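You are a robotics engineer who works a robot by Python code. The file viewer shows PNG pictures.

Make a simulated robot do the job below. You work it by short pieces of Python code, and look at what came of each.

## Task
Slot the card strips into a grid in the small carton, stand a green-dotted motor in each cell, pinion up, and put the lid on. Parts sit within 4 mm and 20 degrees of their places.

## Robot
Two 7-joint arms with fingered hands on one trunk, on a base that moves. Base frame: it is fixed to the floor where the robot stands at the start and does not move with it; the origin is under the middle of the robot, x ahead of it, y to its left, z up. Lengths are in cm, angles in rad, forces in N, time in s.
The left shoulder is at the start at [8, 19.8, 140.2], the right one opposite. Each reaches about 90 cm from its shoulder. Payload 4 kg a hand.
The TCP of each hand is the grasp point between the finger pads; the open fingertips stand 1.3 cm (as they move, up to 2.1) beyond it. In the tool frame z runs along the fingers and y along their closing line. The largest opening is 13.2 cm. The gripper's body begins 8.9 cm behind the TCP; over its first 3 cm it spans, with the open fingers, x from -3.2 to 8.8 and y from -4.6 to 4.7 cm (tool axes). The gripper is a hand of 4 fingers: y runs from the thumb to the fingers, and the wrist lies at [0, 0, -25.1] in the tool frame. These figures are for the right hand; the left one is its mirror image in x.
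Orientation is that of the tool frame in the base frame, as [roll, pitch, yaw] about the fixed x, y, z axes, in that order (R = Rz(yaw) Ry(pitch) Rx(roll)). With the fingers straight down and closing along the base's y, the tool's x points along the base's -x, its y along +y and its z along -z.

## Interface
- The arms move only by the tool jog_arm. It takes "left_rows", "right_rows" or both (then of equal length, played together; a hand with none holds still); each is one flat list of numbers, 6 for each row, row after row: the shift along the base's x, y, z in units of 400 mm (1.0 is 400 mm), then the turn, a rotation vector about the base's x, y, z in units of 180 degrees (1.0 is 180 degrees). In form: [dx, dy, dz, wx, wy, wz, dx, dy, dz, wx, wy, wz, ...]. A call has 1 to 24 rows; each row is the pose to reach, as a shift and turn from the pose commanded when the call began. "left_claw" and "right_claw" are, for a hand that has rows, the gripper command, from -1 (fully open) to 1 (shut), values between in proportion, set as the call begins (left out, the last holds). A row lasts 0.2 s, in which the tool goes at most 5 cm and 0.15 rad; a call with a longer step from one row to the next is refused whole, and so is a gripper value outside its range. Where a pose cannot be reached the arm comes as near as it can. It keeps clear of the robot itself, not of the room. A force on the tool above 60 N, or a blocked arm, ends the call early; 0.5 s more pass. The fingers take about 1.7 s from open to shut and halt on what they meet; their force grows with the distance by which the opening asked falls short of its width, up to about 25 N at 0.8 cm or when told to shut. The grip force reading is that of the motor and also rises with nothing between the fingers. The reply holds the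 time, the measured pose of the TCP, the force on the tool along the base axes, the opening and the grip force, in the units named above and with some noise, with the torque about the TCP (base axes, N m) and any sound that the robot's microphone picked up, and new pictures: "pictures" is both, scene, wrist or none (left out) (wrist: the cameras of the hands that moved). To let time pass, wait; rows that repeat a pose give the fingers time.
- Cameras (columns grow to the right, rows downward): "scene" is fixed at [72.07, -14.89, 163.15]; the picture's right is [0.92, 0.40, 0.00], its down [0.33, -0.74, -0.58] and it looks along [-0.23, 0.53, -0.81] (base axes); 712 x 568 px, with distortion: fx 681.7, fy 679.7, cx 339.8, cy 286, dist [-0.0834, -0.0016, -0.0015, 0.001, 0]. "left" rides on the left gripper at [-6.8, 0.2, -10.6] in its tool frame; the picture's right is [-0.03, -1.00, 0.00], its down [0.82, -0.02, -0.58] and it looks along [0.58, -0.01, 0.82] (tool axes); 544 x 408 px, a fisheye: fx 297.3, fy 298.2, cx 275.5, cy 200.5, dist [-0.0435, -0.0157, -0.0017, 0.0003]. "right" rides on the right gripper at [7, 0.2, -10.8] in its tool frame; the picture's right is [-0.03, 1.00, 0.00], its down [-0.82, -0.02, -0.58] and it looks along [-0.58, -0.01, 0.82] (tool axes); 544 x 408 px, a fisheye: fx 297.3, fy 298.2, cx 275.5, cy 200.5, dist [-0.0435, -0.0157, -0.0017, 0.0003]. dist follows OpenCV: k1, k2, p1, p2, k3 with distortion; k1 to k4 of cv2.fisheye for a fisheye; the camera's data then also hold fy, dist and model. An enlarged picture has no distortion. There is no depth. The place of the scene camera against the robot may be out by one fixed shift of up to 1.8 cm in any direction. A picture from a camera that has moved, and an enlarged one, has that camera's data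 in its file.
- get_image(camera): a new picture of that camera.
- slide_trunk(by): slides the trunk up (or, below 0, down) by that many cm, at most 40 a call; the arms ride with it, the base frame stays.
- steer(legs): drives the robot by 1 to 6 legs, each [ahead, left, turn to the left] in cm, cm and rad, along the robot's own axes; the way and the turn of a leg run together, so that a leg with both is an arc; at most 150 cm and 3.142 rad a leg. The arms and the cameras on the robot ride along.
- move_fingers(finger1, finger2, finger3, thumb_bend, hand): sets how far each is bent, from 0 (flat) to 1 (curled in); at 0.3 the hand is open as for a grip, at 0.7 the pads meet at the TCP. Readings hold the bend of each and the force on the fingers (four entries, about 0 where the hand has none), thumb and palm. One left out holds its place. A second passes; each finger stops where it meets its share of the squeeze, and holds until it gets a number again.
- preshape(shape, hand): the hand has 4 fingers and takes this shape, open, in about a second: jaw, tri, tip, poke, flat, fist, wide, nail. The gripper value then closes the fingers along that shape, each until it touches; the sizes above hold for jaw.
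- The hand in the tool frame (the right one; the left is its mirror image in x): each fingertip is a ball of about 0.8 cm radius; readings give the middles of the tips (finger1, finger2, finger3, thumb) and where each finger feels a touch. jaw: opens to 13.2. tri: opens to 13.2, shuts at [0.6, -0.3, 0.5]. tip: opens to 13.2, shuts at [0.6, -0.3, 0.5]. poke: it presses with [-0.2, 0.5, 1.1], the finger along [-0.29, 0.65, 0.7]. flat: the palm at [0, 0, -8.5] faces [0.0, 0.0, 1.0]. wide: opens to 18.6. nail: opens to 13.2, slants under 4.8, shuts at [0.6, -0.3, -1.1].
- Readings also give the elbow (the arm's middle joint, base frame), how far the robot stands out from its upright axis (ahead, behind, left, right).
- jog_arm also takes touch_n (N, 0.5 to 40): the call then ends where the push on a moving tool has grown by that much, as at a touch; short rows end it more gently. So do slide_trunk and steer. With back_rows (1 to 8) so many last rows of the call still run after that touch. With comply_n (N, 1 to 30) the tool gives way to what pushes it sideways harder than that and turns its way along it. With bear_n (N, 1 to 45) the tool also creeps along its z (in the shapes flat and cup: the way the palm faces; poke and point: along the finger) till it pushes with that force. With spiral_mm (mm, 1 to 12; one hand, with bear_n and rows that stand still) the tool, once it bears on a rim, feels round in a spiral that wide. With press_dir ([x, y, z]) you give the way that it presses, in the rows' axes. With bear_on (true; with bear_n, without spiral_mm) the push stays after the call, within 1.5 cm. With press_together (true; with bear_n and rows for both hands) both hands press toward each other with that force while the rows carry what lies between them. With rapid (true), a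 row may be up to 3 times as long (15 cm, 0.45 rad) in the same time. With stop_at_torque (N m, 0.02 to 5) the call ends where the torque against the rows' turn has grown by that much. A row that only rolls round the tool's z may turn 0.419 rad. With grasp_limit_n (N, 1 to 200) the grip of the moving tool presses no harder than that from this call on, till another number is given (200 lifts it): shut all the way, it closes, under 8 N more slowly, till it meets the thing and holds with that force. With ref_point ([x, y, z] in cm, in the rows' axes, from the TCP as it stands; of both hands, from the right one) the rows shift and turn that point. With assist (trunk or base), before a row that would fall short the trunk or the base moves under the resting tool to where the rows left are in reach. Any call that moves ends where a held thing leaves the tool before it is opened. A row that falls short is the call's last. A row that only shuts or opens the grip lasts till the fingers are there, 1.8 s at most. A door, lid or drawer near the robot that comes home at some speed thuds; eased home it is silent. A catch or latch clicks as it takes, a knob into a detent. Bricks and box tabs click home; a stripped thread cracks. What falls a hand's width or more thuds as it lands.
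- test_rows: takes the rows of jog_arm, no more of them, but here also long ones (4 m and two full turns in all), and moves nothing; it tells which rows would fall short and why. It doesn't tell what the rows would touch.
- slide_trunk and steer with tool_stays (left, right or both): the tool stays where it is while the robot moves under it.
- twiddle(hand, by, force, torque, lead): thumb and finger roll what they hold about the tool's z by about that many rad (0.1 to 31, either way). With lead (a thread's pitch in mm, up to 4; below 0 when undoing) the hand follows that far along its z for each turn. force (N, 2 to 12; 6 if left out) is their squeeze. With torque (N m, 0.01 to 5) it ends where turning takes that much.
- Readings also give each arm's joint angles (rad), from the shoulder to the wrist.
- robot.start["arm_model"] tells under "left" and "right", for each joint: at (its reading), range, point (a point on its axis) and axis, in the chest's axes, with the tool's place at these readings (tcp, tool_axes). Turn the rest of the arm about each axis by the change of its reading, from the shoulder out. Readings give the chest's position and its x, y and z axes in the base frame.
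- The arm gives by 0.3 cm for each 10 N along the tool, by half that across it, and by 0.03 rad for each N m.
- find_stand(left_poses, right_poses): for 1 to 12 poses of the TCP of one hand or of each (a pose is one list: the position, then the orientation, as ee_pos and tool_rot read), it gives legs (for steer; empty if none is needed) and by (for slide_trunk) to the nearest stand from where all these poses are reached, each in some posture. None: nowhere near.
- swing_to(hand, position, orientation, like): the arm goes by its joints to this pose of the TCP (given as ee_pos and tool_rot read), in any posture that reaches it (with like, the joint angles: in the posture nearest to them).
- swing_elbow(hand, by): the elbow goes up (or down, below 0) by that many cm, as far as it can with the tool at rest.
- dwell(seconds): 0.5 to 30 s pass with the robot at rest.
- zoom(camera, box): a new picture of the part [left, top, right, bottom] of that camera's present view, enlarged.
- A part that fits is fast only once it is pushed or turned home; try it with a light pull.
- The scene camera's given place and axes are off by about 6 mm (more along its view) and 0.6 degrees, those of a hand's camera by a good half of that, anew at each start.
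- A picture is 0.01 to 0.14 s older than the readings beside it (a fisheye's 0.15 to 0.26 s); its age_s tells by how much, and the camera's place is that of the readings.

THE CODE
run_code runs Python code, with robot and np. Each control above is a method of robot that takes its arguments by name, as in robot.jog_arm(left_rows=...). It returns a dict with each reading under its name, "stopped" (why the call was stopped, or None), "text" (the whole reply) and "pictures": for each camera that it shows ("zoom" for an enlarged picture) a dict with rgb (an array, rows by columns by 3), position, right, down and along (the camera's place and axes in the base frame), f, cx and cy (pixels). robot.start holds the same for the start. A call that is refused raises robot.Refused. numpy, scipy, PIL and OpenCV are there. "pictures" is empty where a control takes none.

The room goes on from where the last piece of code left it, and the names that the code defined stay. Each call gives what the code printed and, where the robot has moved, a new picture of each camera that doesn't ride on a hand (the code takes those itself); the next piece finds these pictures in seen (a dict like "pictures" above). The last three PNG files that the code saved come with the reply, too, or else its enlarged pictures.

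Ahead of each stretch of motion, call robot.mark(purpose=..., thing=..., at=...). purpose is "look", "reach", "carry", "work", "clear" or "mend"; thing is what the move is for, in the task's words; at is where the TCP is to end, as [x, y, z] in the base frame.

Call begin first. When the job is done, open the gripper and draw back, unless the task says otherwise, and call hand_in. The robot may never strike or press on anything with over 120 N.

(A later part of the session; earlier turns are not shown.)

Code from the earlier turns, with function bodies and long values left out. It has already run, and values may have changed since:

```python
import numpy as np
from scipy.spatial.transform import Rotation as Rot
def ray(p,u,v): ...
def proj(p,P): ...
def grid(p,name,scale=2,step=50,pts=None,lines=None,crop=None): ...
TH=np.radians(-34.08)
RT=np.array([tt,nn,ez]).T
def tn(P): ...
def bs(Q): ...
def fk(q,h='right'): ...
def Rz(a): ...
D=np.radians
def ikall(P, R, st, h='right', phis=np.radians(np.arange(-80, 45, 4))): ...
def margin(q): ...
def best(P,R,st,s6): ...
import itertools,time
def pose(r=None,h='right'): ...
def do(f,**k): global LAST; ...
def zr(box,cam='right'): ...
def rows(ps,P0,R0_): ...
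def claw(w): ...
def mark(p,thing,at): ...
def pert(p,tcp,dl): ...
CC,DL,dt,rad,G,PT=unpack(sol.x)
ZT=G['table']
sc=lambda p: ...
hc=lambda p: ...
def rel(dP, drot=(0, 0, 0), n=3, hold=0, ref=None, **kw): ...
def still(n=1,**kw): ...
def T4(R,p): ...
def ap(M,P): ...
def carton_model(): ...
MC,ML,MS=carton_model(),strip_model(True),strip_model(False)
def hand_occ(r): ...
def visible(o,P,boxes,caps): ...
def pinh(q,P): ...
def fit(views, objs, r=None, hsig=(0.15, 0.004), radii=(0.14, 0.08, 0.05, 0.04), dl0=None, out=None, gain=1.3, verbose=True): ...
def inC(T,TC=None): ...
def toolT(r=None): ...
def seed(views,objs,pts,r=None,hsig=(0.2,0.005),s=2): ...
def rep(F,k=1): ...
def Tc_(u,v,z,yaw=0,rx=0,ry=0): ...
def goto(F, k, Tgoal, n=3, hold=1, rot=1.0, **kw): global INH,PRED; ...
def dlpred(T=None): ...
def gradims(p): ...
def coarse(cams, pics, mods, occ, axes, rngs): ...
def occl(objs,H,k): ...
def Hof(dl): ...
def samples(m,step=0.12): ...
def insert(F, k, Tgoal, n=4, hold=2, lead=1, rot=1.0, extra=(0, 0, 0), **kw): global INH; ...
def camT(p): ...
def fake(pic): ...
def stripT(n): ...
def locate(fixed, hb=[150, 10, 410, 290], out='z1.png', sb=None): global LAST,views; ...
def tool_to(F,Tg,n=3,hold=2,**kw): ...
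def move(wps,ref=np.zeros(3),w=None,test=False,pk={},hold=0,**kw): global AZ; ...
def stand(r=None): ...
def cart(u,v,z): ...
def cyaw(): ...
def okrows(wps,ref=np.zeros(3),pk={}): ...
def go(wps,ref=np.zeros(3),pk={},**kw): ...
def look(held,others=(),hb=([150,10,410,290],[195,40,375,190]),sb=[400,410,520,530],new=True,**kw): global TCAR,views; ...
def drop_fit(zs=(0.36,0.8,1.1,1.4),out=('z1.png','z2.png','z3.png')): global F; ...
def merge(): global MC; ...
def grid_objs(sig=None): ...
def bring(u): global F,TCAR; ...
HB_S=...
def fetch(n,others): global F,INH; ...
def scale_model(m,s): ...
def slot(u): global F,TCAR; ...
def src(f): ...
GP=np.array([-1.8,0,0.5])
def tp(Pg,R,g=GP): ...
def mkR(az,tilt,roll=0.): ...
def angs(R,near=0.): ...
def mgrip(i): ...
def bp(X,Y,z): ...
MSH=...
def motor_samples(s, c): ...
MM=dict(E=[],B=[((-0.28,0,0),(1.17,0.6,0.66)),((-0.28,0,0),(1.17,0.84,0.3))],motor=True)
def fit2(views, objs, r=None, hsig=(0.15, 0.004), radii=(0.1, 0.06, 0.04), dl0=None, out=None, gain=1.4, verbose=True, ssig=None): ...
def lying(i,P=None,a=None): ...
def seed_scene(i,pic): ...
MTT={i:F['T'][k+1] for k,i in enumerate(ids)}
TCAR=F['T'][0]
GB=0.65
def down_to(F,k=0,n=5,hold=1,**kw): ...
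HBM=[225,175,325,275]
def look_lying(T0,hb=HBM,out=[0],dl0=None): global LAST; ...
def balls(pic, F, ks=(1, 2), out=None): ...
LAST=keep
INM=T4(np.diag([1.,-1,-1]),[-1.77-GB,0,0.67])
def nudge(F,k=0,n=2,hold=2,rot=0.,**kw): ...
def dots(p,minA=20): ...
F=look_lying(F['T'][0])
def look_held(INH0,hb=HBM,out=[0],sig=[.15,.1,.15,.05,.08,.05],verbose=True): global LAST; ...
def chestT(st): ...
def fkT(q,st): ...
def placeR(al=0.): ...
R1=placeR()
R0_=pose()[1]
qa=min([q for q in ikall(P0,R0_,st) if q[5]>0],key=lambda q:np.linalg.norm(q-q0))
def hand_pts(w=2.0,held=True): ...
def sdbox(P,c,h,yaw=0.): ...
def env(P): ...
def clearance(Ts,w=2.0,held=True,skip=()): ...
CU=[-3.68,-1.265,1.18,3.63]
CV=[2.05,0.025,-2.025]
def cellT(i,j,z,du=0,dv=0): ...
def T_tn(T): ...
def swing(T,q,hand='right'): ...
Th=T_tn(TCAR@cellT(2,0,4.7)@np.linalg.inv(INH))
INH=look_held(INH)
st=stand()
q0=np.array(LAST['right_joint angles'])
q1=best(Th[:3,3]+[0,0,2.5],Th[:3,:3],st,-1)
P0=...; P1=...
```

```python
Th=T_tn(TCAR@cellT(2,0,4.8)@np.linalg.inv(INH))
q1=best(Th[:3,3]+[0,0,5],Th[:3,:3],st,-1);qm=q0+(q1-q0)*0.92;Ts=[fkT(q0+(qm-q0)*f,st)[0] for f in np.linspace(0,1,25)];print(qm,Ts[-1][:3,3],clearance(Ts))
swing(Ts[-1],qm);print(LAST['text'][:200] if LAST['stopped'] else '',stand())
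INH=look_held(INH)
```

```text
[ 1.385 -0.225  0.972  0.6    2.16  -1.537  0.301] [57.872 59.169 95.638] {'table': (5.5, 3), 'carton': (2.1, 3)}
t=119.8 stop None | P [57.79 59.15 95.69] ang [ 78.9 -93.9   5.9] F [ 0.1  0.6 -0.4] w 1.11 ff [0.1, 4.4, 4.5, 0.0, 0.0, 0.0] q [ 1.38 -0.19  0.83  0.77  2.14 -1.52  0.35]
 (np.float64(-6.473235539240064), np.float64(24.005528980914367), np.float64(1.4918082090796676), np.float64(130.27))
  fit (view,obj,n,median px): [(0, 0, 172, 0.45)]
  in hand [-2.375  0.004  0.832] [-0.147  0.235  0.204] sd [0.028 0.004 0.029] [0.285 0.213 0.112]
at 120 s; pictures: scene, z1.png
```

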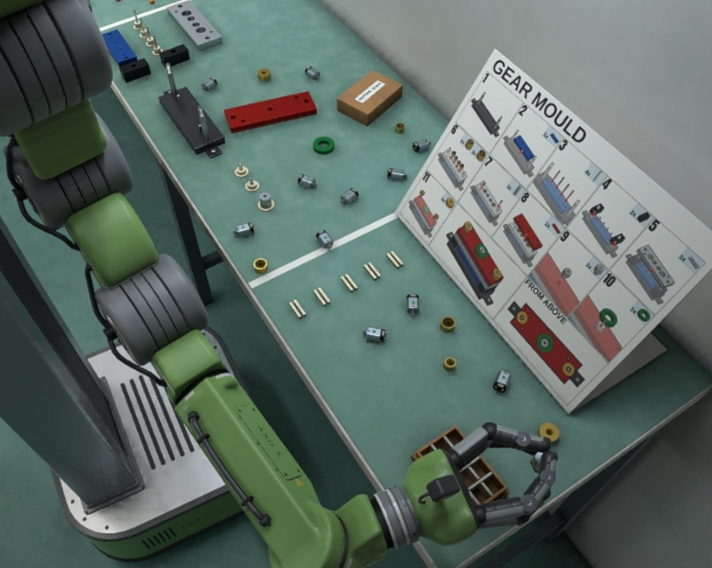

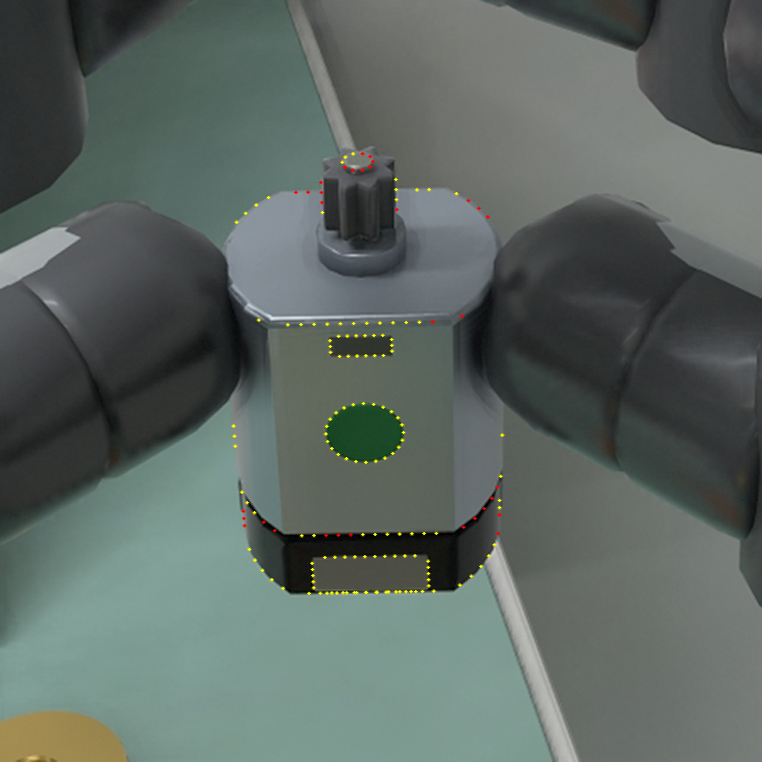

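```python
print(LAST['right_fingertips'],LAST['right_touch'])
AZ=D(79.)
def wp(T,ref=GP,near=None):
    return np.r_[ap(T,ref),angs(T[:3,:3],AZ if near is None else near)]
Th=T_tn(TCAR@cellT(2,0,4.9)@np.linalg.inv(INH));w1=wp(Th);w1[:3]+=[0,0.1,0.05];print(w1)
go([list(w1+[0.3,0,2.0,0,0,0]),list(w1)],ref=GP,hold=3,grasp_limit_n=3,pk=dict(vmax=3.0))
print(LAST['right_fingertips'],LAST['right_touch'])
HBP=([150,120,400,370],[215,175,335,295])
pv=[(zr(HBP[0]),'h'),(zr([400,410,520,530],'scene'),'s'),(zr(HBP[1]),'h')]
grid(pv[0][0],'z1.png',2);grid(pv[1][0],'z2.png',2);grid(pv[2][0],'z3.png',2)
```

```text
[[1.83, 0.55, 0.28], [-1.77, 1.49, 0.48], [-1.79, -1.51, 0.56], [1.75, -0.93, 0.29]] [None, [-1.82, 0.99, 0.64], [-1.82, -0.99, 0.62], None]
[52.375 57.647 85.466  1.609 -1.575  0.004]
t=124.1 stop None | P [52.53 57.19 87.03] ang [ 92.2 -90.3   0.4] F [ 0.4  0.4 -0.1] w 1.23 ff [0.0, 3.3, 3.3, 0.0, 0.0, 0.0] q [ 1.45  0.01  0.6   0.58  2.19 -1.91  0.24]
[[1.73, 0.78, 0.3], [-1.77, 1.49, 0.48], [-1.77, -1.61, 0.6], [1.85, -1.06, 0.24]] [None, [-1.83, 0.89, 0.67], [-1.83, -0.94, 0.56], None]
at 125 s; pictures: scene, z1.png, z2.png, z3.png
```

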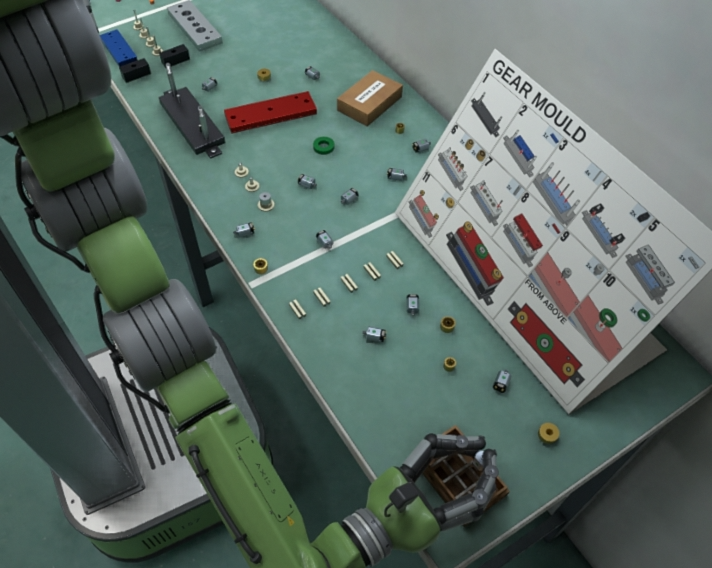

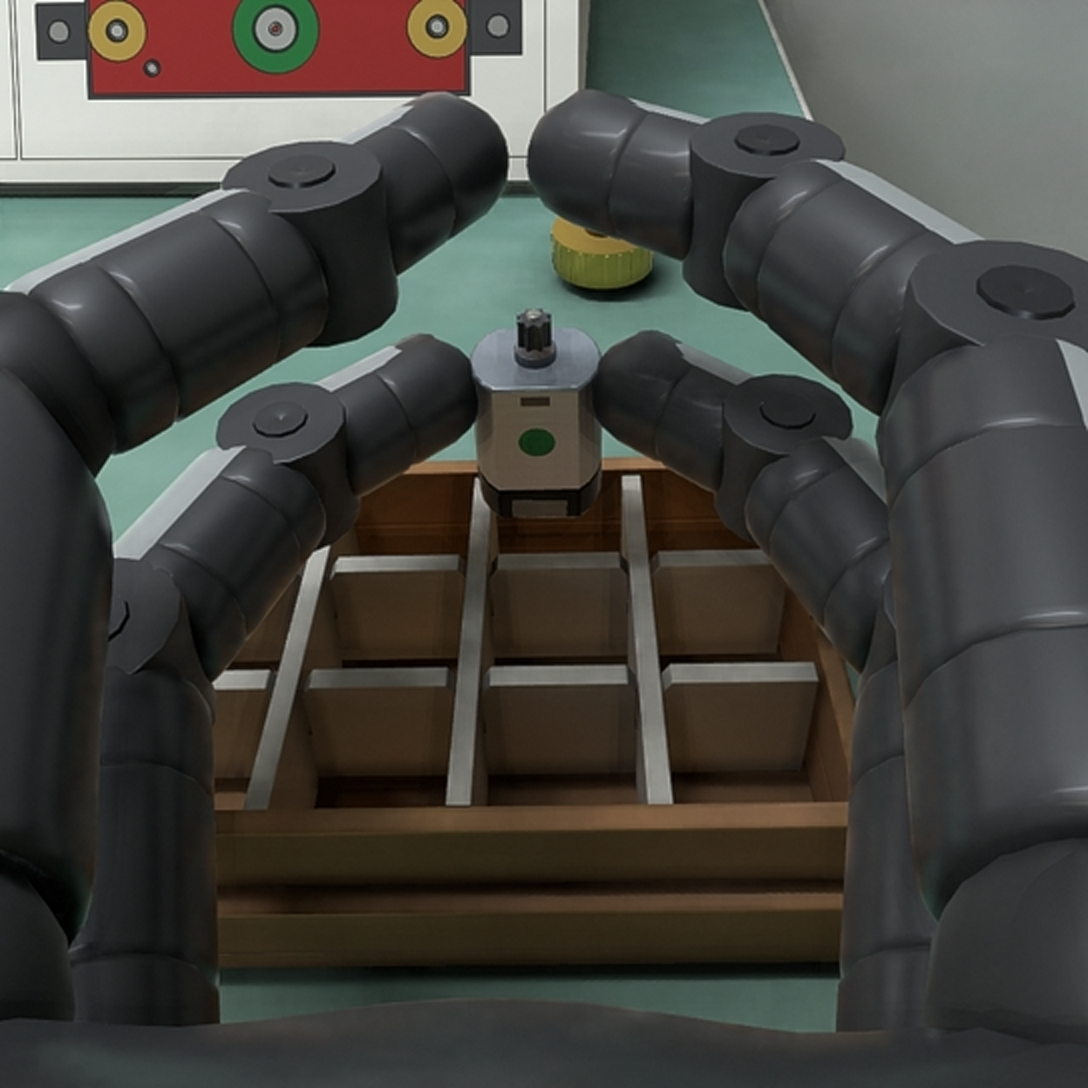

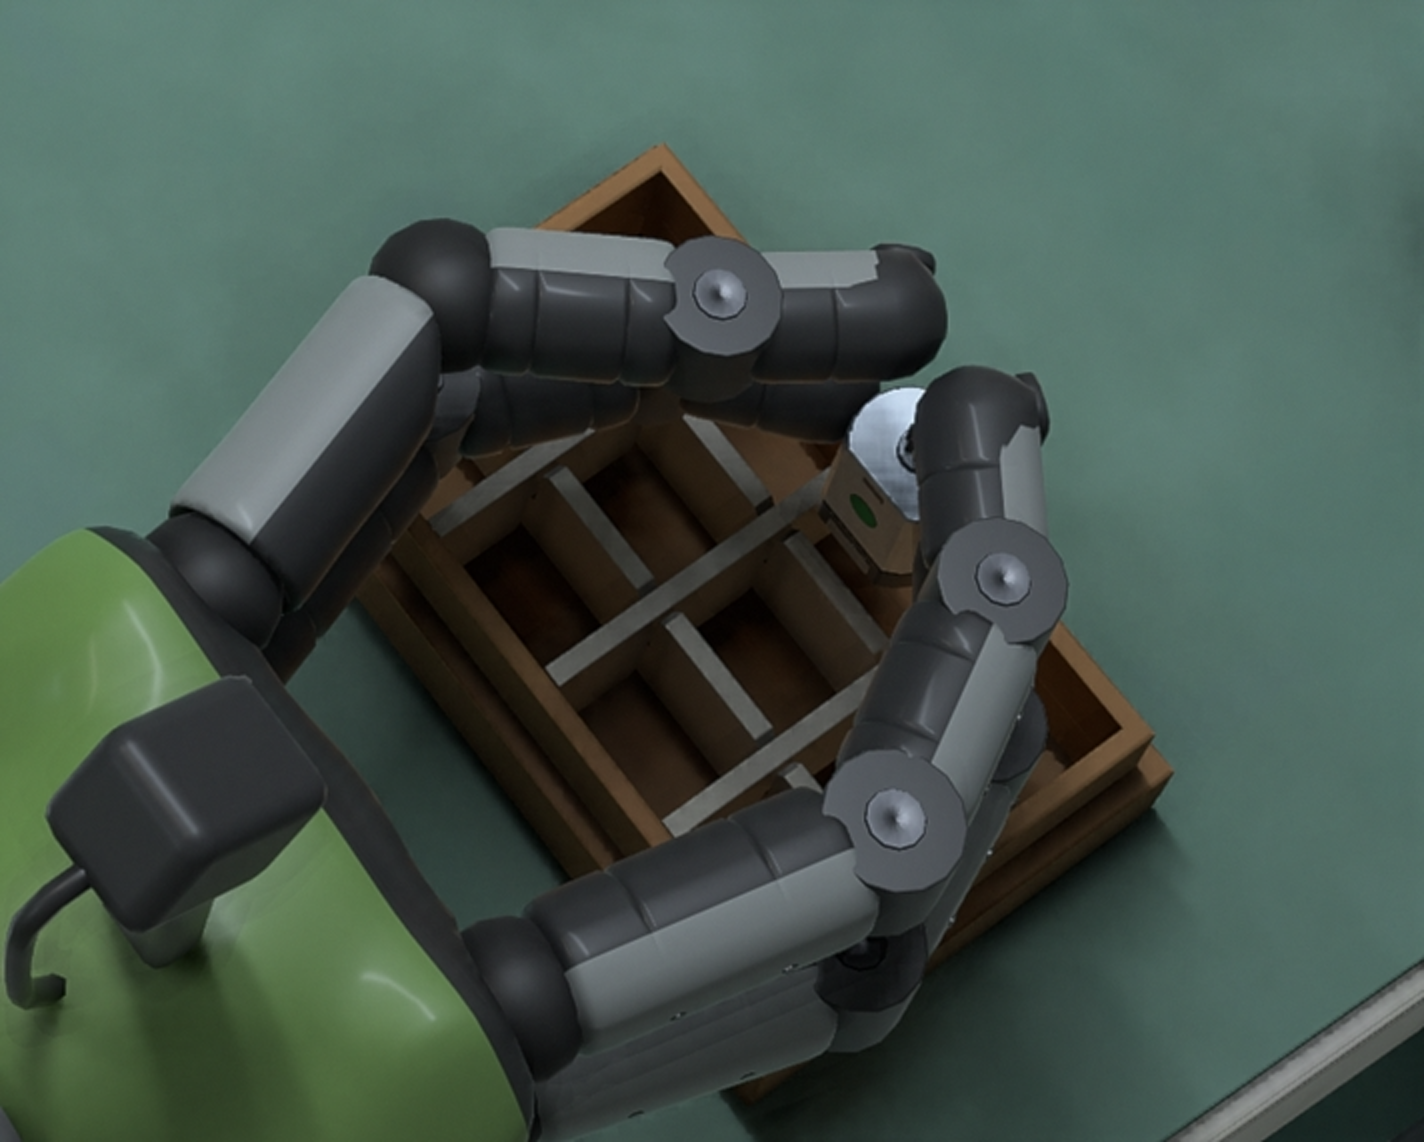

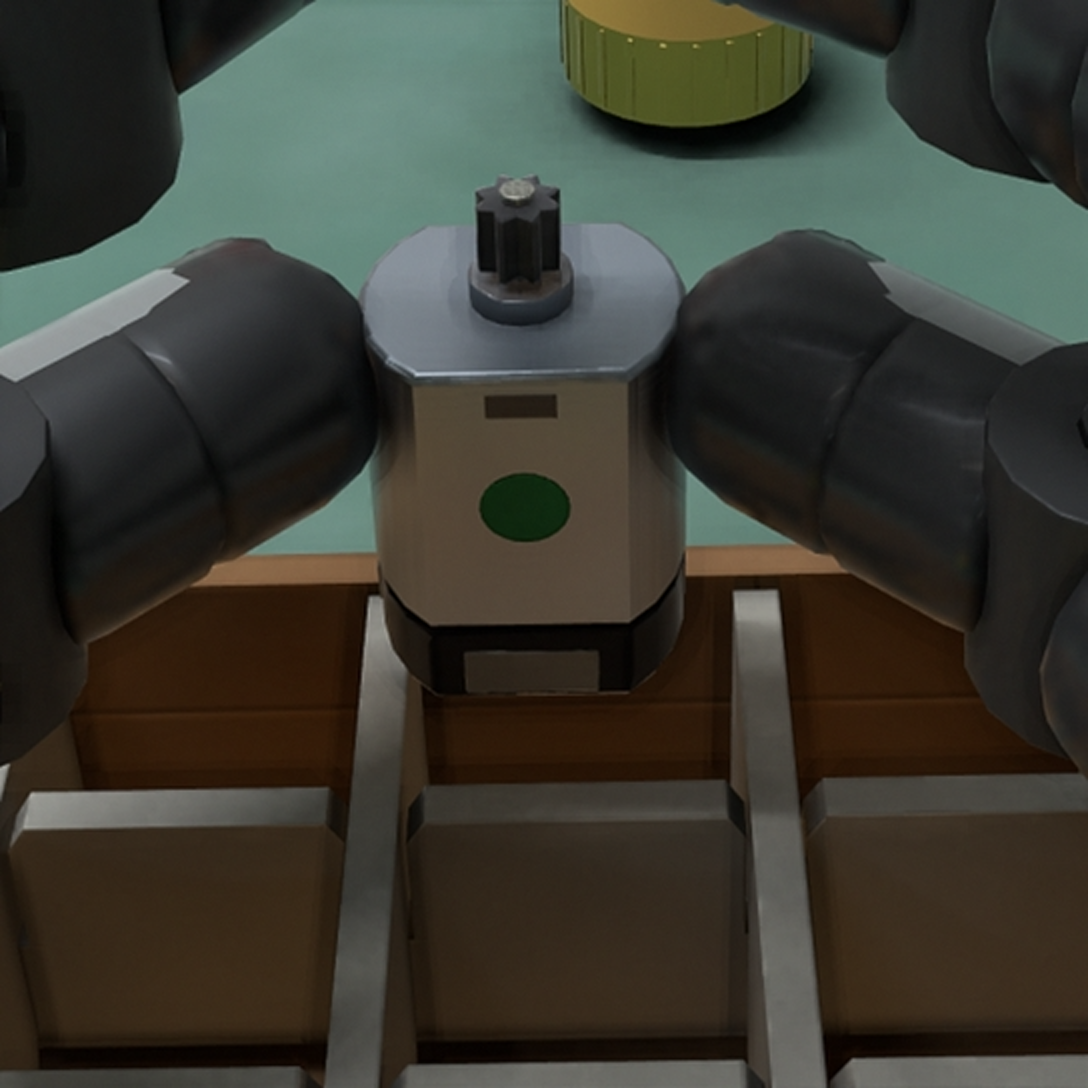

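```python
PLACED={}
def placed_objs(sig=False):
    return [dict(m=MM,T=TCAR@T,sig=[0.,.06,.06,.04,.03,.03] if sig else np.zeros(6),mask=not sig) for T in PLACED.values()]
def occl2(objs,H,k):
    bx,cp=occl(objs,H,k)
    return bx,cp+[(ap((H if o.get('held') else np.eye(4))@o['T'],[-1,0,0]),ap((H if o.get('held') else np.eye(4))@o['T'],[1.2,0,0]),.9) for o in objs if o['m'].get('motor')]
DLP=np.zeros(6)
def look_place(cell=None,held=True,out=[0,1,2],rng=.45):
    global LAST,TCAR,INH,DLP,pv
    if held: INH=look_held(INH,out=None,verbose=False)
    pv=[(zr(HBP[0]),'h'),(zr([400,410,520,530],'scene'),'s'),(zr(HBP[1]),'h')]
    keep=LAST;LAST=fake(pv[0][0])
    try:
        def mk(): return [dict(m=MC,T=TCAR,sig=[.05,.05,0,0,0,.005])]+([dict(m=MM,T=toolT()@INH,held=True,sig=[.05,.05,.05,.015,.015,.015])] if held else [])+placed_objs()
        objs=mk();g=np.arange(-.2,.201,.02);p=pv[1][0]
        s_=coarse([sc(p)],[p],[(MC,TCAR)],[occl2(objs,np.eye(4),'s')],TCAR[:3,:2].T,[g,g])
        if np.linalg.norm(s_)>0.03: print('  carton shifted',tn(s_))
        TCAR=T4(np.eye(3),s_)@TCAR;objs=mk();dl=DLP.copy();Tc=np.array(LAST['right_ee_pos']);g=np.arange(-rng,rng+.01,.05)
        dl[:3]-=coarse([pert(hc(pv[0][0]),Tc,dl)],[pv[0][0]],[(MC,TCAR)],[occl2(objs,Hof(dl),'h')],np.eye(3),[g,g,g])
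        dl=fit2([(pv[0][0],'h',[0])],[dict(o,sig=np.zeros(6)) for o in objs],dl0=dl,hsig=(.3,.01),radii=(0.1,0.06),verbose=False)['dl']
        F=fit2(pv,objs,dl0=dl,hsig=(.3,.01),radii=(0.08,0.05,0.04),out=out)
    finally: LAST=keep
    print('  carton moved',*inC(F['T'][0]),'dl',tn(F['dl'][:3]),np.degrees(tn(F['dl'][3:])),'true-reading',tn(F['tool'][:3,3])-pose()[0]);TCAR=F['T'][0];DLP=F['dl'].copy()
    if held:
        INH=np.linalg.inv(F['tool'])@F['T'][1];M=np.linalg.inv(TCAR)@F['T'][1];C=cellT(*cell,0);b=ap(M,[-1.53,0,0])-C[:3,3]
        F['b']=b;F['e']=np.degrees(Rot.from_matrix(M[:3,:3]@C[:3,:3].T).as_rotvec())
        print('  motor back face vs cell',b,'turn (about u,v,z)',F['e'],'in hand',INH[:3,3])
    return F
F=look_place((2,0))
```

```text
in hand [-2.345  0.005  0.812] [-0.316 -0.284  0.183] sd [0.029 0.004 0.031] [0.247 0.215 0.107]
  carton shifted [-0.039 -0.021  0.   ]
  fit (view,obj,n,median px): [(0, 0, 670, 0.29), (0, 1, 175, 0.34), (1, 0, 533, 0.27), (1, 1, 103, 0.18), (2, 0, 362, 0.35), (2, 1, 175, 0.29)]
  carton moved [0.039 0.018 0.   ] [0.   0.   0.09] dl [-0.318 -0.345 -0.237] [-0.04   0.053  0.101] true-reading [-0.337 -0.23  -0.071]
  motor back face vs cell [-0.229 -0.067  3.121] turn (about u,v,z) [ 0.221  0.299 -0.133] in hand [-2.369  0.006  0.839]
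at 127 s; pictures: z1.png, z2.png, z3.png
```

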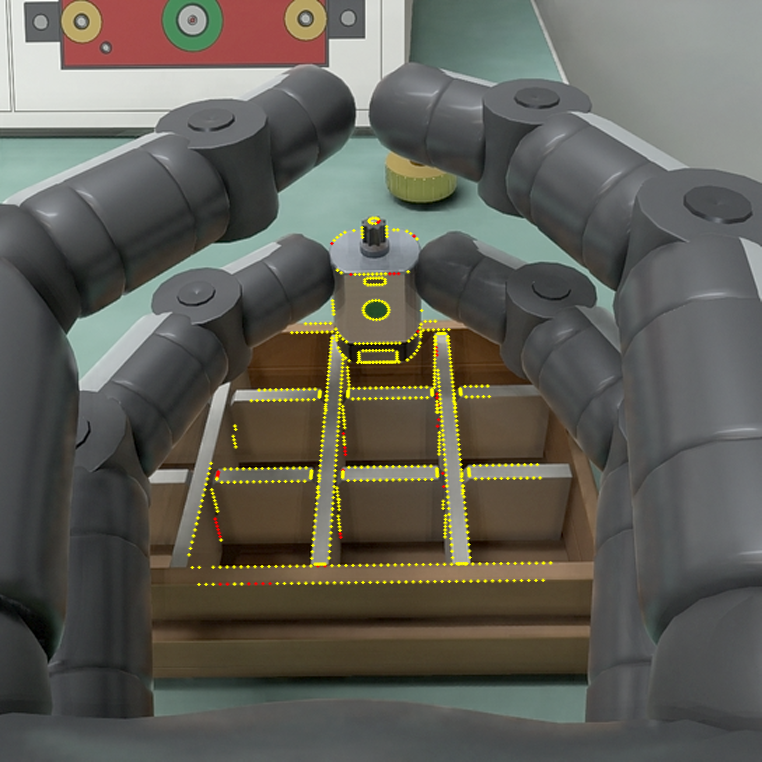

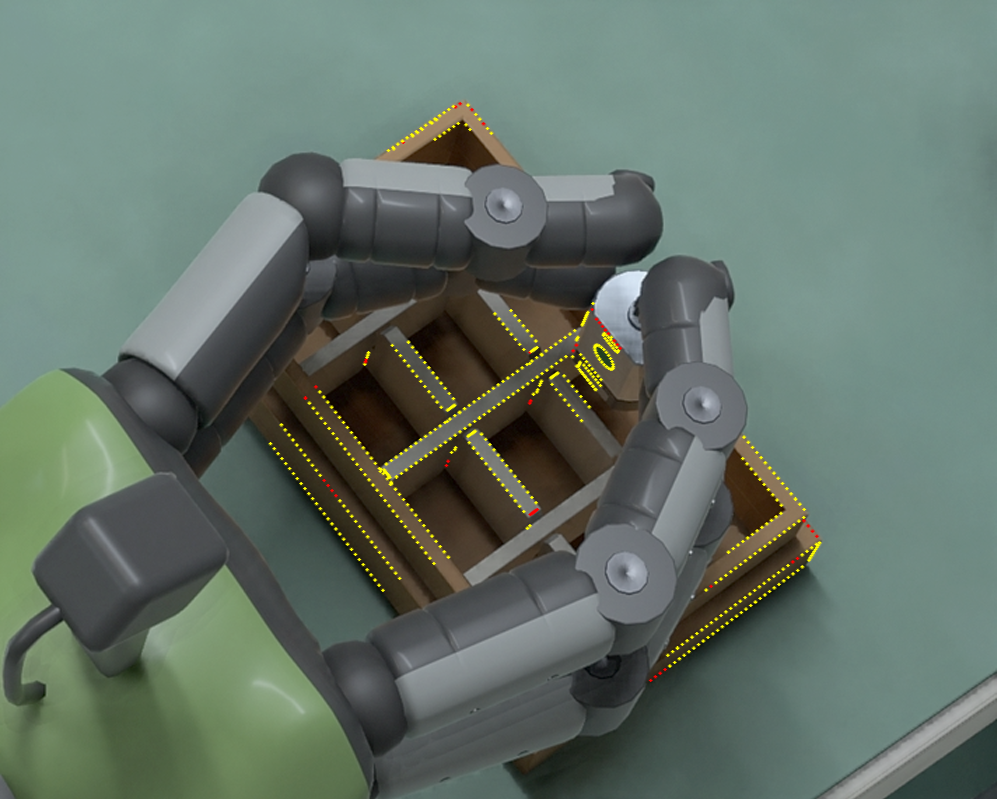

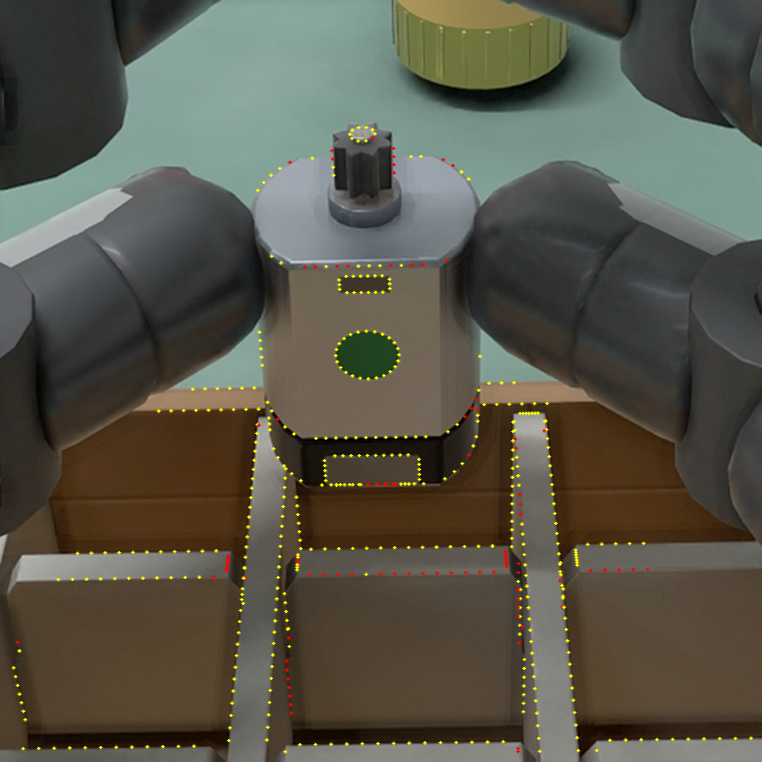

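```python
def to_cell(F,cell,zb,n=2,hold=2,lead=0,rot=0.,du=0.,dv=0.,**kw):
    # puts the middle of the motor's back face over the cell at height zb
    d=TCAR[:3,:3]@(np.array([du,dv,zb])-F['b']);w=-TCAR[:3,:3]@np.radians(F['e'])*rot;ref=ap(F['T'][1],[-1.53,0,0])-F['tool'][:3,3]
    side=np.r_[d[:2],0]+ref-Rot.from_rotvec(w).apply(ref);o=[]
    for f in [0.]*lead+[(1-np.cos(np.pi*(i+1)/n))/2 for i in range(n)]+[1.]*hold: o+=list((side+[0,0,d[2]*f])/40)+list(w/np.pi)
    kw.setdefault('pictures','none');return do(robot.jog_arm,right_rows=[float(x) for x in o],**kw)
to_cell(F,(2,0),2.7)
F=look_place((2,0),out=[2],rng=.25)
```

```text
t=130.2 stop None | P [52.69 57.26 86.74] ang [ 92.4 -90.1   0.2] F [ 0.2  0.2 -0.3] w 1.23 ff [0.1, 3.3, 3.4, 0.0, 0.0, 0.0] q [ 1.45  0.03  0.58  0.56  2.19 -1.91  0.22]
  in hand [-2.347  0.004  0.814] [-0.259 -0.293  0.19 ] sd [0.028 0.003 0.03 ] [0.244 0.212 0.11 ]
  fit (view,obj,n,median px): [(0, 0, 644, 0.32), (0, 1, 175, 0.33), (1, 0, 549, 0.25), (1, 1, 103, 0.14), (2, 0, 375, 0.31), (2, 1, 175, 0.32)]
  carton moved [ 0.019 -0.     0.   ] [ 0.    0.   -0.05] dl [-0.401 -0.329 -0.273] [-0.15   0.141  0.057] true-reading [-0.315 -0.218 -0.073]
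  motor back face vs cell [-0.047  0.014  2.824] turn (about u,v,z) [ 0.172  0.312 -0.286] in hand [-2.374  0.008  0.844]
at 131 s; pictures: scene, z1.png
```

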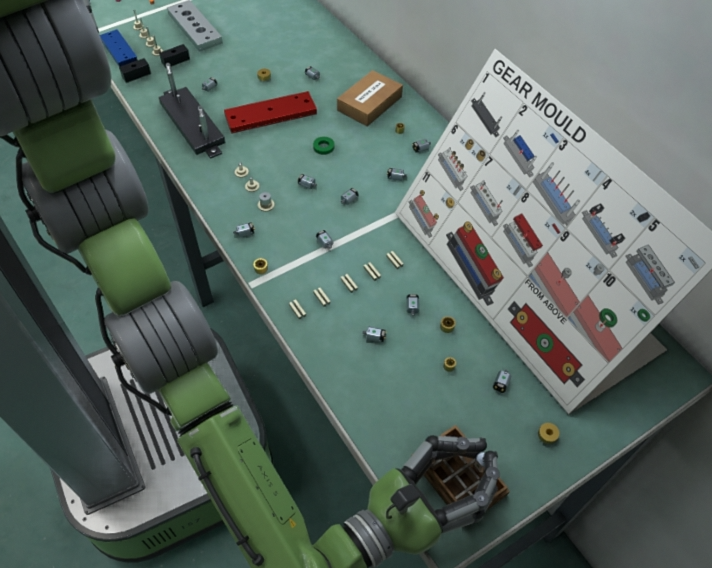

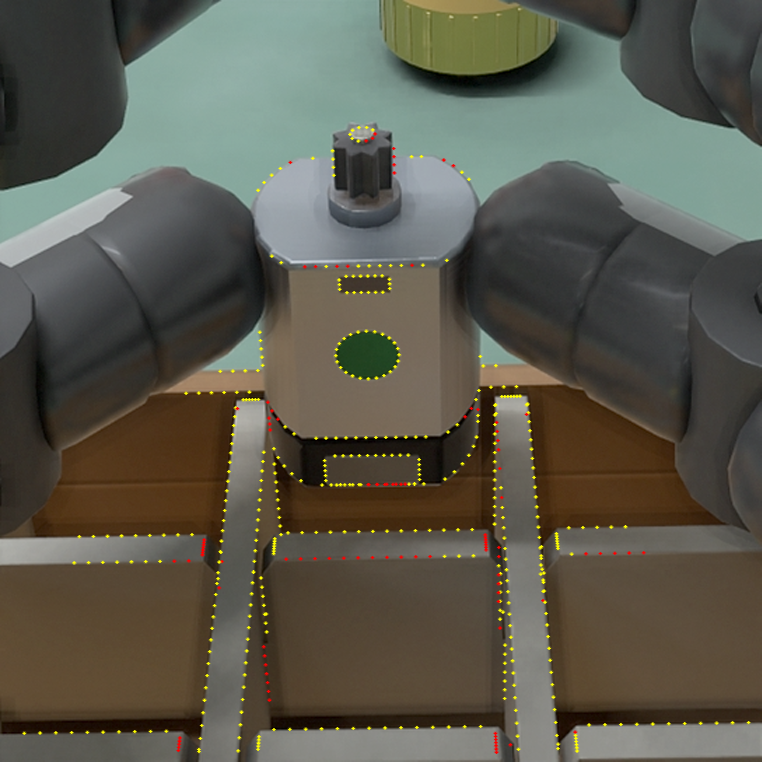

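```python
to_cell(F,(2,0),2.0,n=3,hold=1,touch_n=3)
F=look_place((2,0),out=[2],rng=.25)
```

```text
t=134.2 stop None | P [52.79 57.21 85.96] ang [ 92.3 -90.3   0.4] F [-0.9  0.  -0.7] w 1.23 ff [0.0, 3.3, 3.3, 0.0, 0.1, 0.1] q [ 1.45  0.07  0.54  0.53  2.19 -1.91  0.19]
  in hand [-2.226 -0.     0.753] [ 0.373 -4.38   0.291] sd [0.05  0.006 0.054] [0.336 0.316 0.197]
  fit (view,obj,n,median px): [(0, 0, 580, 0.37), (0, 1, 124, 0.48), (1, 0, 638, 0.34), (1, 1, 70, 0.34), (2, 0, 379, 0.44), (2, 1, 126, 0.33)]
  carton moved [ 0.021 -0.001  0.   ] [ 0.    0.   -0.03] dl [-0.328 -0.527 -0.319] [0.529 0.108 0.121] true-reading [-0.26  -0.337 -0.15 ]
  motor back face vs cell [ 0.089 -0.103  1.976] turn (about u,v,z) [1.356 0.582 0.53 ] in hand [-2.374 -0.004  0.843]
at 135 s; pictures: scene, z1.png
```

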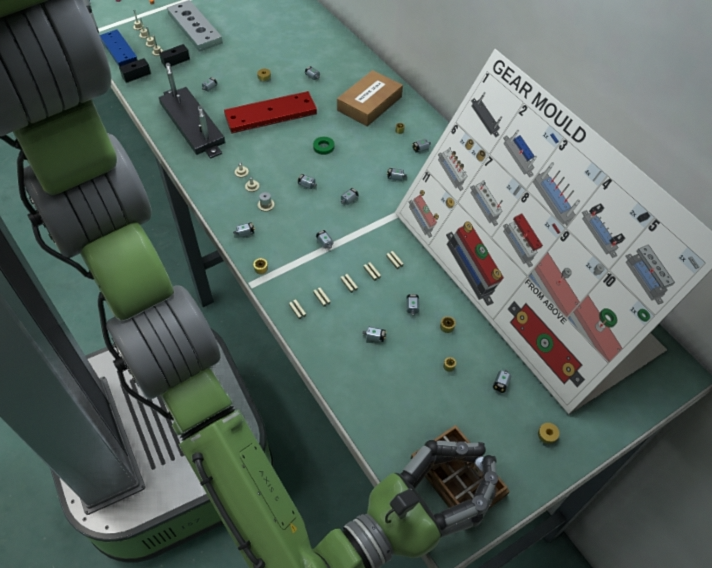

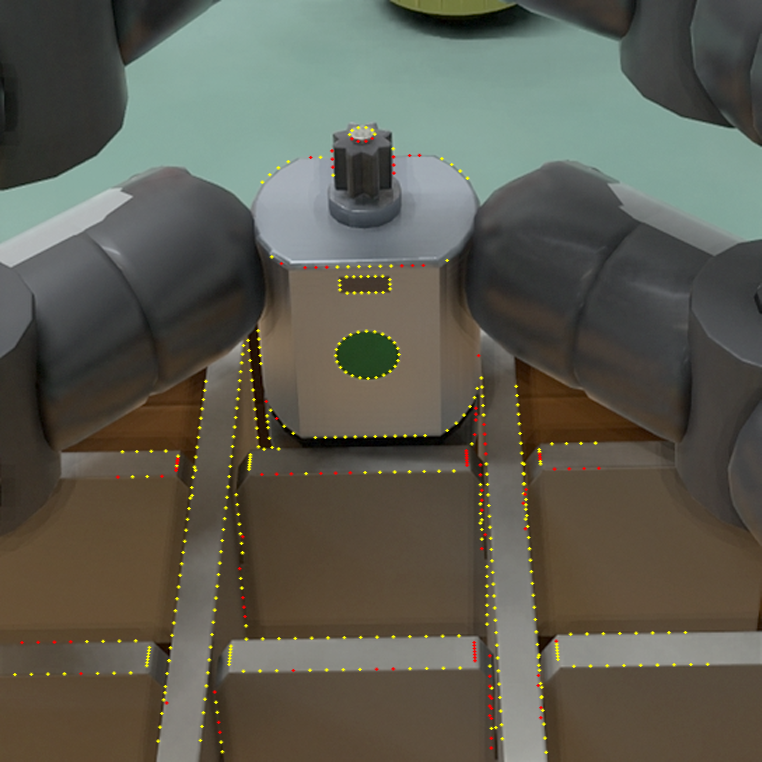

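```python
mark('clear','green-dotted motor',pose()[0])
still(2,right_claw=claw(2.2),pictures='none');print(LAST['text'][:0],[ (k,v) for k,v in LAST.items() if 'sound' in k])
def check_placed(cell,out=[0,1]):
    global LAST
    pv=[(zr(HBP[1]),'h'),(zr([400,410,520,530],'scene'),'s'),(zr(HBP[0]),'h')]
    keep=LAST;LAST=fake(pv[0][0])
    try:
        PLACED.pop(cell,None);objs=[dict(m=MC,T=TCAR,sig=[.03,.03,0,0,0,.003]),dict(m=MM,T=TCAR@cellT(*cell,2.03),sig=[.1,.1,.1,.08,.05,.05])]+placed_objs()
        dl=DLP.copy();Tc=np.array(LAST['right_ee_pos']);g=np.arange(-.25,.26,.05)
        dl[:3]-=coarse([pert(hc(pv[2][0]),Tc,dl)],[pv[2][0]],[(MC,TCAR)],[occl2(objs,Hof(dl),'h')],np.eye(3),[g,g,g])
        F=fit2(pv,objs,dl0=dl,hsig=(.3,.01),radii=(0.2,0.12,0.07,0.04),out=out)
    finally: LAST=keep
    M=np.linalg.inv(F['T'][0])@F['T'][1];C=cellT(*cell,0);PLACED[cell]=M
    print('  placed: origin vs cell',M[:3,3]-C[:3,3],'turn',np.degrees(Rot.from_matrix(M[:3,:3]@C[:3,:3].T).as_rotvec()));return F
F=check_placed((2,0))
```

```text
t=136.4 stop None | P [52.8  57.21 85.98] ang [ 92.2 -90.2   0.4] F [ 0.1 -0.5  0.1] w 2.1 ff [0.0, 0.0, 0.0, 0.0, 0.0, 0.0] q [ 1.45  0.07  0.54  0.53  2.19 -1.91  0.19]
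 []
  fit (view,obj,n,median px): [(0, 0, 392, 0.69), (0, 1, 103, 0.39), (1, 0, 640, 0.49), (1, 1, 91, 0.78), (2, 0, 636, 0.37), (2, 1, 104, 0.36)]
  placed: origin vs cell [ 0.07  -0.121  2.131] turn [-1.668 -0.045  0.278]
at 136 s; pictures: scene, z1.png, z2.png
```

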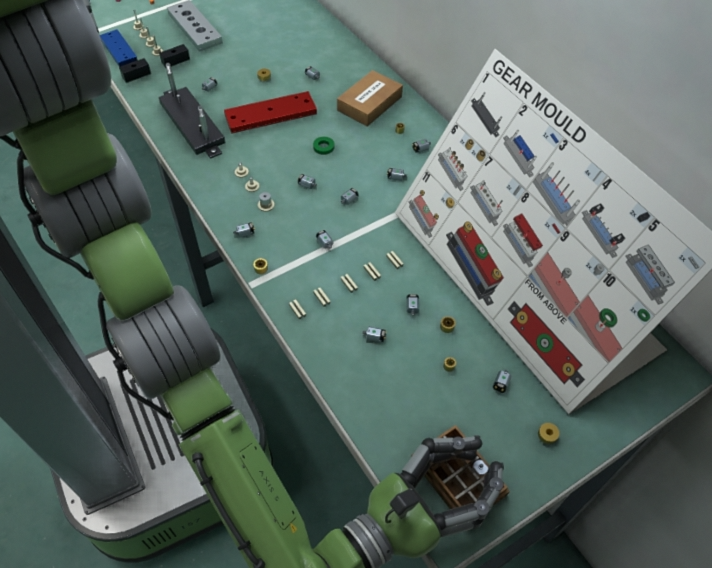

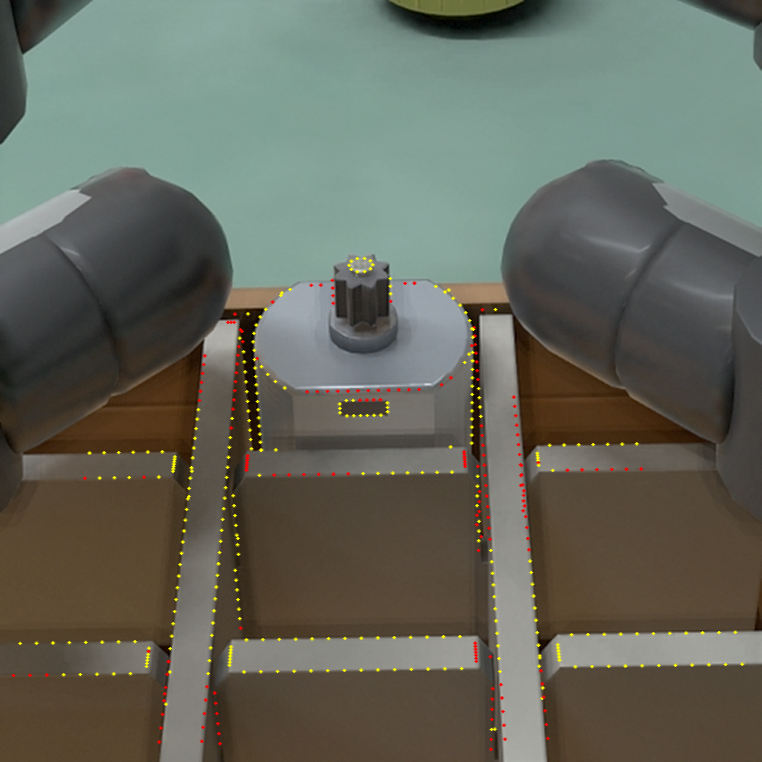

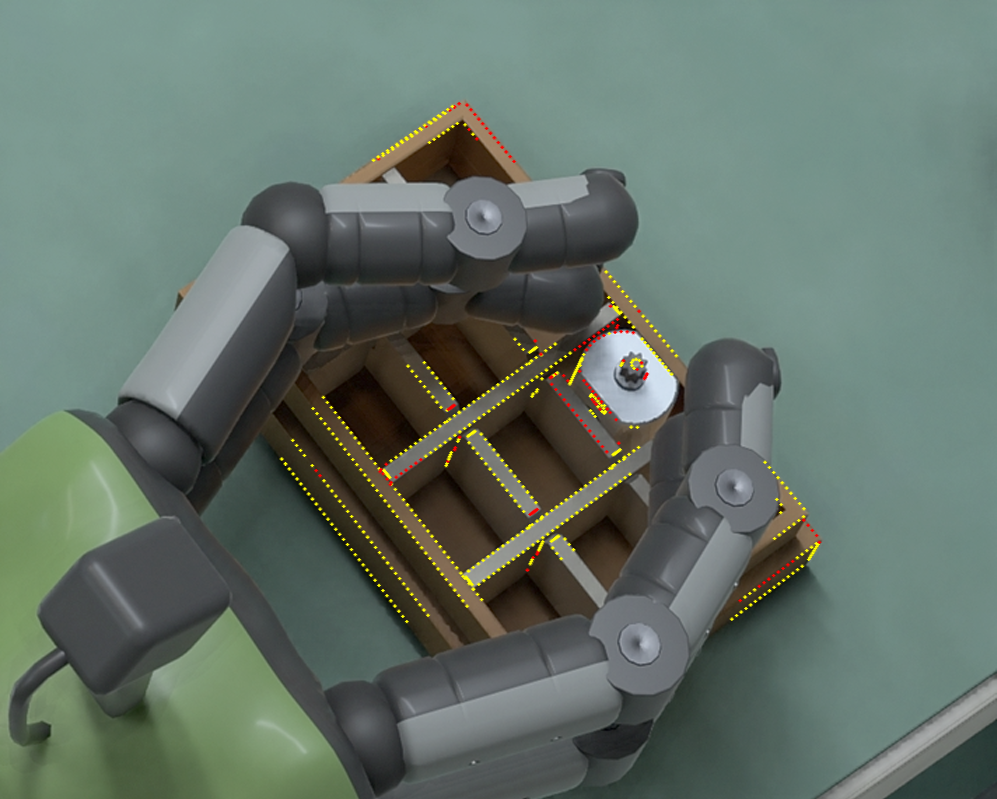

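```python
def Tnow(): P,R=pose();return T4(R,P)
def qgoal(T,st=None,near=None):
    st=st or stand();c=[q for q in ikall(T[:3,3],T[:3,:3],st,phis=np.radians(np.arange(-80,45,2))) if q[5]<0]
    return max(c,key=margin) if c else None
def sstep(x): x=np.clip(x,0,1);return x*x*(3-2*x)
def plan(T1,H=5.,h0=2.0,h1=1.5,side=(0,0),vmax=4.5,wmax=0.135,T0=None,q0=None,q1=None,st=None):
    # joint-like sweep from here to T1 (tn frame), rising first and sinking last
    st=st or stand();T0=Tnow() if T0 is None else T0;q0=np.array(LAST['right_joint angles']) if q0 is None else q0
    q1=qgoal(T1,st) if q1 is None else q1;assert q1 is not None,'out of reach'
    N=160;A=fkT(q0,st)[0];B=fkT(q1,st)[0];e0=ap(T0,GP)-ap(A,GP);e1=ap(T1,GP)-ap(B,GP)
    r0=Rot.from_matrix(T0[:3,:3]@A[:3,:3].T).as_rotvec();r1=Rot.from_matrix(T1[:3,:3]@B[:3,:3].T).as_rotvec();Ps=[];Rs=[]
    for s in np.linspace(0,1,N):
        f=sstep((s-0.05)/0.90);T=fkT(q0+(q1-q0)*f,st)[0];R=Rot.from_rotvec(r0*(1-f)+r1*f).as_matrix()@T[:3,:3]
        up=h0*(1-(1-min(1,s/0.12))**2)*(1-f)+h1*(1-(1-min(1,(1-s)/0.12))**2)*f;b=np.sin(np.pi*f)**0.6 if 0<f<1 else 0
        g=ap(T,GP)+e0*(1-f)+e1*f+[side[0]*np.sin(np.pi*f),side[1]*np.sin(np.pi*f),up+H*b];Ps.append(g-R@GP);Rs.append(R)
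    Ps=np.array(Ps);rr=Rot.from_matrix(np.array(Rs));dw=(rr[1:]*rr[:-1].inv()).magnitude();ds=np.linalg.norm(np.diff(Ps,axis=0),axis=1)
    d0=np.r_[0,np.cumsum(ds)];dm=(d0[1:]+d0[:-1])/2;v=np.minimum(vmax,np.minimum(1.2+0.55*dm,0.6+0.55*(d0[-1]-dm)))
    c=np.r_[0,np.cumsum(np.maximum(ds/v,dw/wmax)+1e-9)];n=int(np.ceil(c[-1]));idx=np.interp(np.arange(1,n+1)/n*c[-1],c,np.arange(N))
    from scipy.spatial.transform import Slerp
    Rq=Slerp(np.arange(N),rr)(np.clip(idx,0,N-1)).as_matrix();Pq=np.array([np.interp(idx,np.arange(N),Ps[:,k]) for k in range(3)]).T
    return [T4(R,P) for R,P in zip(Rq,Pq)]
def vet(Ts,w=2.5,held=False,st=None,T0=None,test=True):
    st=st or stand();qs=[qgoal(T,st) for T in Ts];bad=[i for i,q in enumerate(qs) if q is None]
    mg=min([margin(q) for q in qs if q is not None]);T0=Tnow() if T0 is None else T0;k=Ts if len(Ts)<=24 else [Ts[int(round(i))] for i in np.linspace(0,len(Ts)-1,24)]
    t=robot.test_rows(right_rows=rows([(T[:3,3],T[:3,:3]) for T in k],T0[:3,3],T0[:3,:3]))['text'] if test else ''
    print('  rows',len(Ts),'no ik',bad,'margin %.2f'%mg,'clear(mid)',clearance(Ts[3:-4],w,held),'all',clearance(Ts,w,held),'top z %.0f'%max(T[2,3] for T in Ts),'|',t[:260]);return t.startswith('every row') and not bad
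def fly(Ts,hold=2,w=None,**kw):
    global AZ
    Ts=Ts+[Ts[-1]]*hold;T0=Tnow();nch=int(np.ceil(len(Ts)/24));i0=0;kw.setdefault('pictures','none')
    if w is not None: kw['right_claw']=claw(w)
    for j in range(nch):
        i1=int(round(len(Ts)*(j+1)/nch));r=do(robot.jog_arm,right_rows=rows([(T[:3,3],T[:3,:3]) for T in Ts[i0:i1]],T0[:3,3],T0[:3,:3]),**kw)
        T0=Ts[i1-1];i0=i1;kw.pop('right_claw',None)
        if r['stopped']: print(r['text']);raise RuntimeError(r['stopped'])
    AZ=angs(pose()[1])[0];return r
INM=T4(np.diag([1.,-1,-1]),[-1.77-GB,0,0.78])
def refit_scene(i):
    u,v=proj(sc(seen['scene']),PT['m%d'%i])[0];p=zr([u-30,v-24,u+30,v+24],'scene')
    F=fit2([(p,'s')],[dict(m=MM,T=lying(i,seed_scene(i,p)),sig=[.1,.1,0,0,0,.05])],hsig=(1e-4,1e-5),radii=(0.08,0.05,0.03));MTT[i]=F['T'][0]
    print('  motor',i,tn(MTT[i][:3,3]),np.degrees(np.arctan2(MTT[i][1,0],MTT[i][0,0])-TH).round(1))
for i in (9,8,7,0,1): refit_scene(i)
def hoverT(i,up=1.7,inm=None):
    T=T_tn(MTT[i]@np.linalg.inv(INM if inm is None else inm));T[:3,3]+=np.array([0.05,0.2,0.05+up]);return T
Ts=plan(hoverT(9),H=3);vet(Ts)
for T in Ts: print(ap(T,GP).round(1),np.degrees(angs(T[:3,:3])).round(),qgoal(T).round(2))
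```

```text
fit (view,obj,n,median px): [(0, 0, 164, 0.23)]
  motor 9 [28.257 58.149 80.679] -134.1
  fit (view,obj,n,median px): [(0, 0, 215, 0.3)]
  motor 8 [27.174 65.712 80.679] -34.8
  fit (view,obj,n,median px): [(0, 0, 213, 0.26)]
  motor 7 [ 9.914 61.243 80.679] -1.6
  fit (view,obj,n,median px): [(0, 0, 218, 0.32)]
  motor 0 [-34.96   62.215  80.679] -69.9
  fit (view,obj,n,median px): [(0, 0, 207, 0.3)]
  motor 1 [-27.148  80.957  80.679] 11.5
  rows 22 no ik [] margin 0.42 clear(mid) {'table': (-0.1, 10), 'carton': (0.2, 1)} all {'table': (-0.1, 13), 'carton': (0.2, 4)} top z 88 | every row is in reach
right fingertips at the last pose, as now bent (base frame): [[51.6, 33.5, 82.7], [55.1, 34.2, 82.7], [55.9, 30.5, 82.7], [52.4, 29.8, 82.7]]
[52.7 57.7 85.8] [ 92. -90.   0.] [ 1.44 -0.01  0.66  0.54  2.19 -1.9   0.23]
[50.8 59.  86.4] [ 97. -88.  -3.] [ 1.41 -0.08  0.79  0.52  2.14 -1.92  0.23]
[48.2 60.5 86.1] [102. -84.  -7.] [ 1.35 -0.11  0.76  0.64  2.09 -1.96  0.24]
[45.7 61.6 85.6] [109. -80. -10.] [ 1.3  -0.15  0.81  0.67  2.04 -1.99  0.22]
[43.2 62.5 85.1] [115. -76. -13.] [ 1.25 -0.19  0.86  0.7   1.98 -2.03  0.2 ]
[40.9 63.1 84.6] [122. -71. -16.] [ 1.2  -0.23  0.9   0.73  1.93 -2.06  0.17]
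[38.8 63.4 84. ] [129. -67. -19.] [ 1.14 -0.27  0.93  0.77  1.87 -2.1   0.15]
[36.8 63.6 83.5] [137. -61. -21.] [ 1.09 -0.27  0.86  0.91  1.84 -2.15  0.17]
[34.9 63.5 83. ] [144. -56. -23.] [ 1.04 -0.3   0.89  0.95  1.78 -2.19  0.15]
[33.3 63.3 82.5] [152. -51. -24.] [ 0.98 -0.37  1.02  0.89  1.7  -2.19  0.08]
[31.9 62.9 82.1] [160. -45. -24.] [ 0.93 -0.41  1.04  0.94  1.64 -2.23  0.05]
[30.7 62.5 81.8] [168. -39. -24.] [ 0.88 -0.44  1.06  0.98  1.58 -2.26  0.02]
[29.7 61.9 81.6] [176. -34. -23.] [ 0.82 -0.48  1.08  1.03  1.52 -2.29 -0.01]
[28.9 61.4 81.5] [-176.  -28.  -22.] [ 0.76 -0.51  1.1   1.08  1.45 -2.32 -0.04]
[28.4 60.8 81.6] [-169.  -23.  -20.] [ 0.71 -0.54  1.12  1.14  1.38 -2.34 -0.08]
[28.  60.2 81.8] [-161.  -18.  -17.] [ 0.65 -0.58  1.13  1.19  1.31 -2.37 -0.11]
[27.7 59.6 82.1] [-155.  -14.  -14.] [ 0.59 -0.61  1.14  1.25  1.24 -2.39 -0.15]
[27.6 59.1 82.6] [-148.   -9.  -11.] [ 0.53 -0.64  1.15  1.31  1.16 -2.41 -0.19]
[27.7 58.6 83.3] [-142.   -5.   -7.] [ 0.46 -0.67  1.15  1.37  1.08 -2.43 -0.23]
[27.8 58.1 84.1] [-137.   -2.   -2.] [ 0.4  -0.7   1.14  1.44  0.99 -2.44 -0.28]
[27.9 57.9 83.5] [-134.    0.   -0.] [ 0.37 -0.69  1.08  1.49  0.92 -2.41 -0.33]
[27.9 57.9 82.7] [-134.    0.   -0.] [ 0.37 -0.64  1.    1.53  0.92 -2.41 -0.33]
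at 136 s; pictures: scene, 344_zoom.png, 345_zoom.png, 346_zoom.png
```

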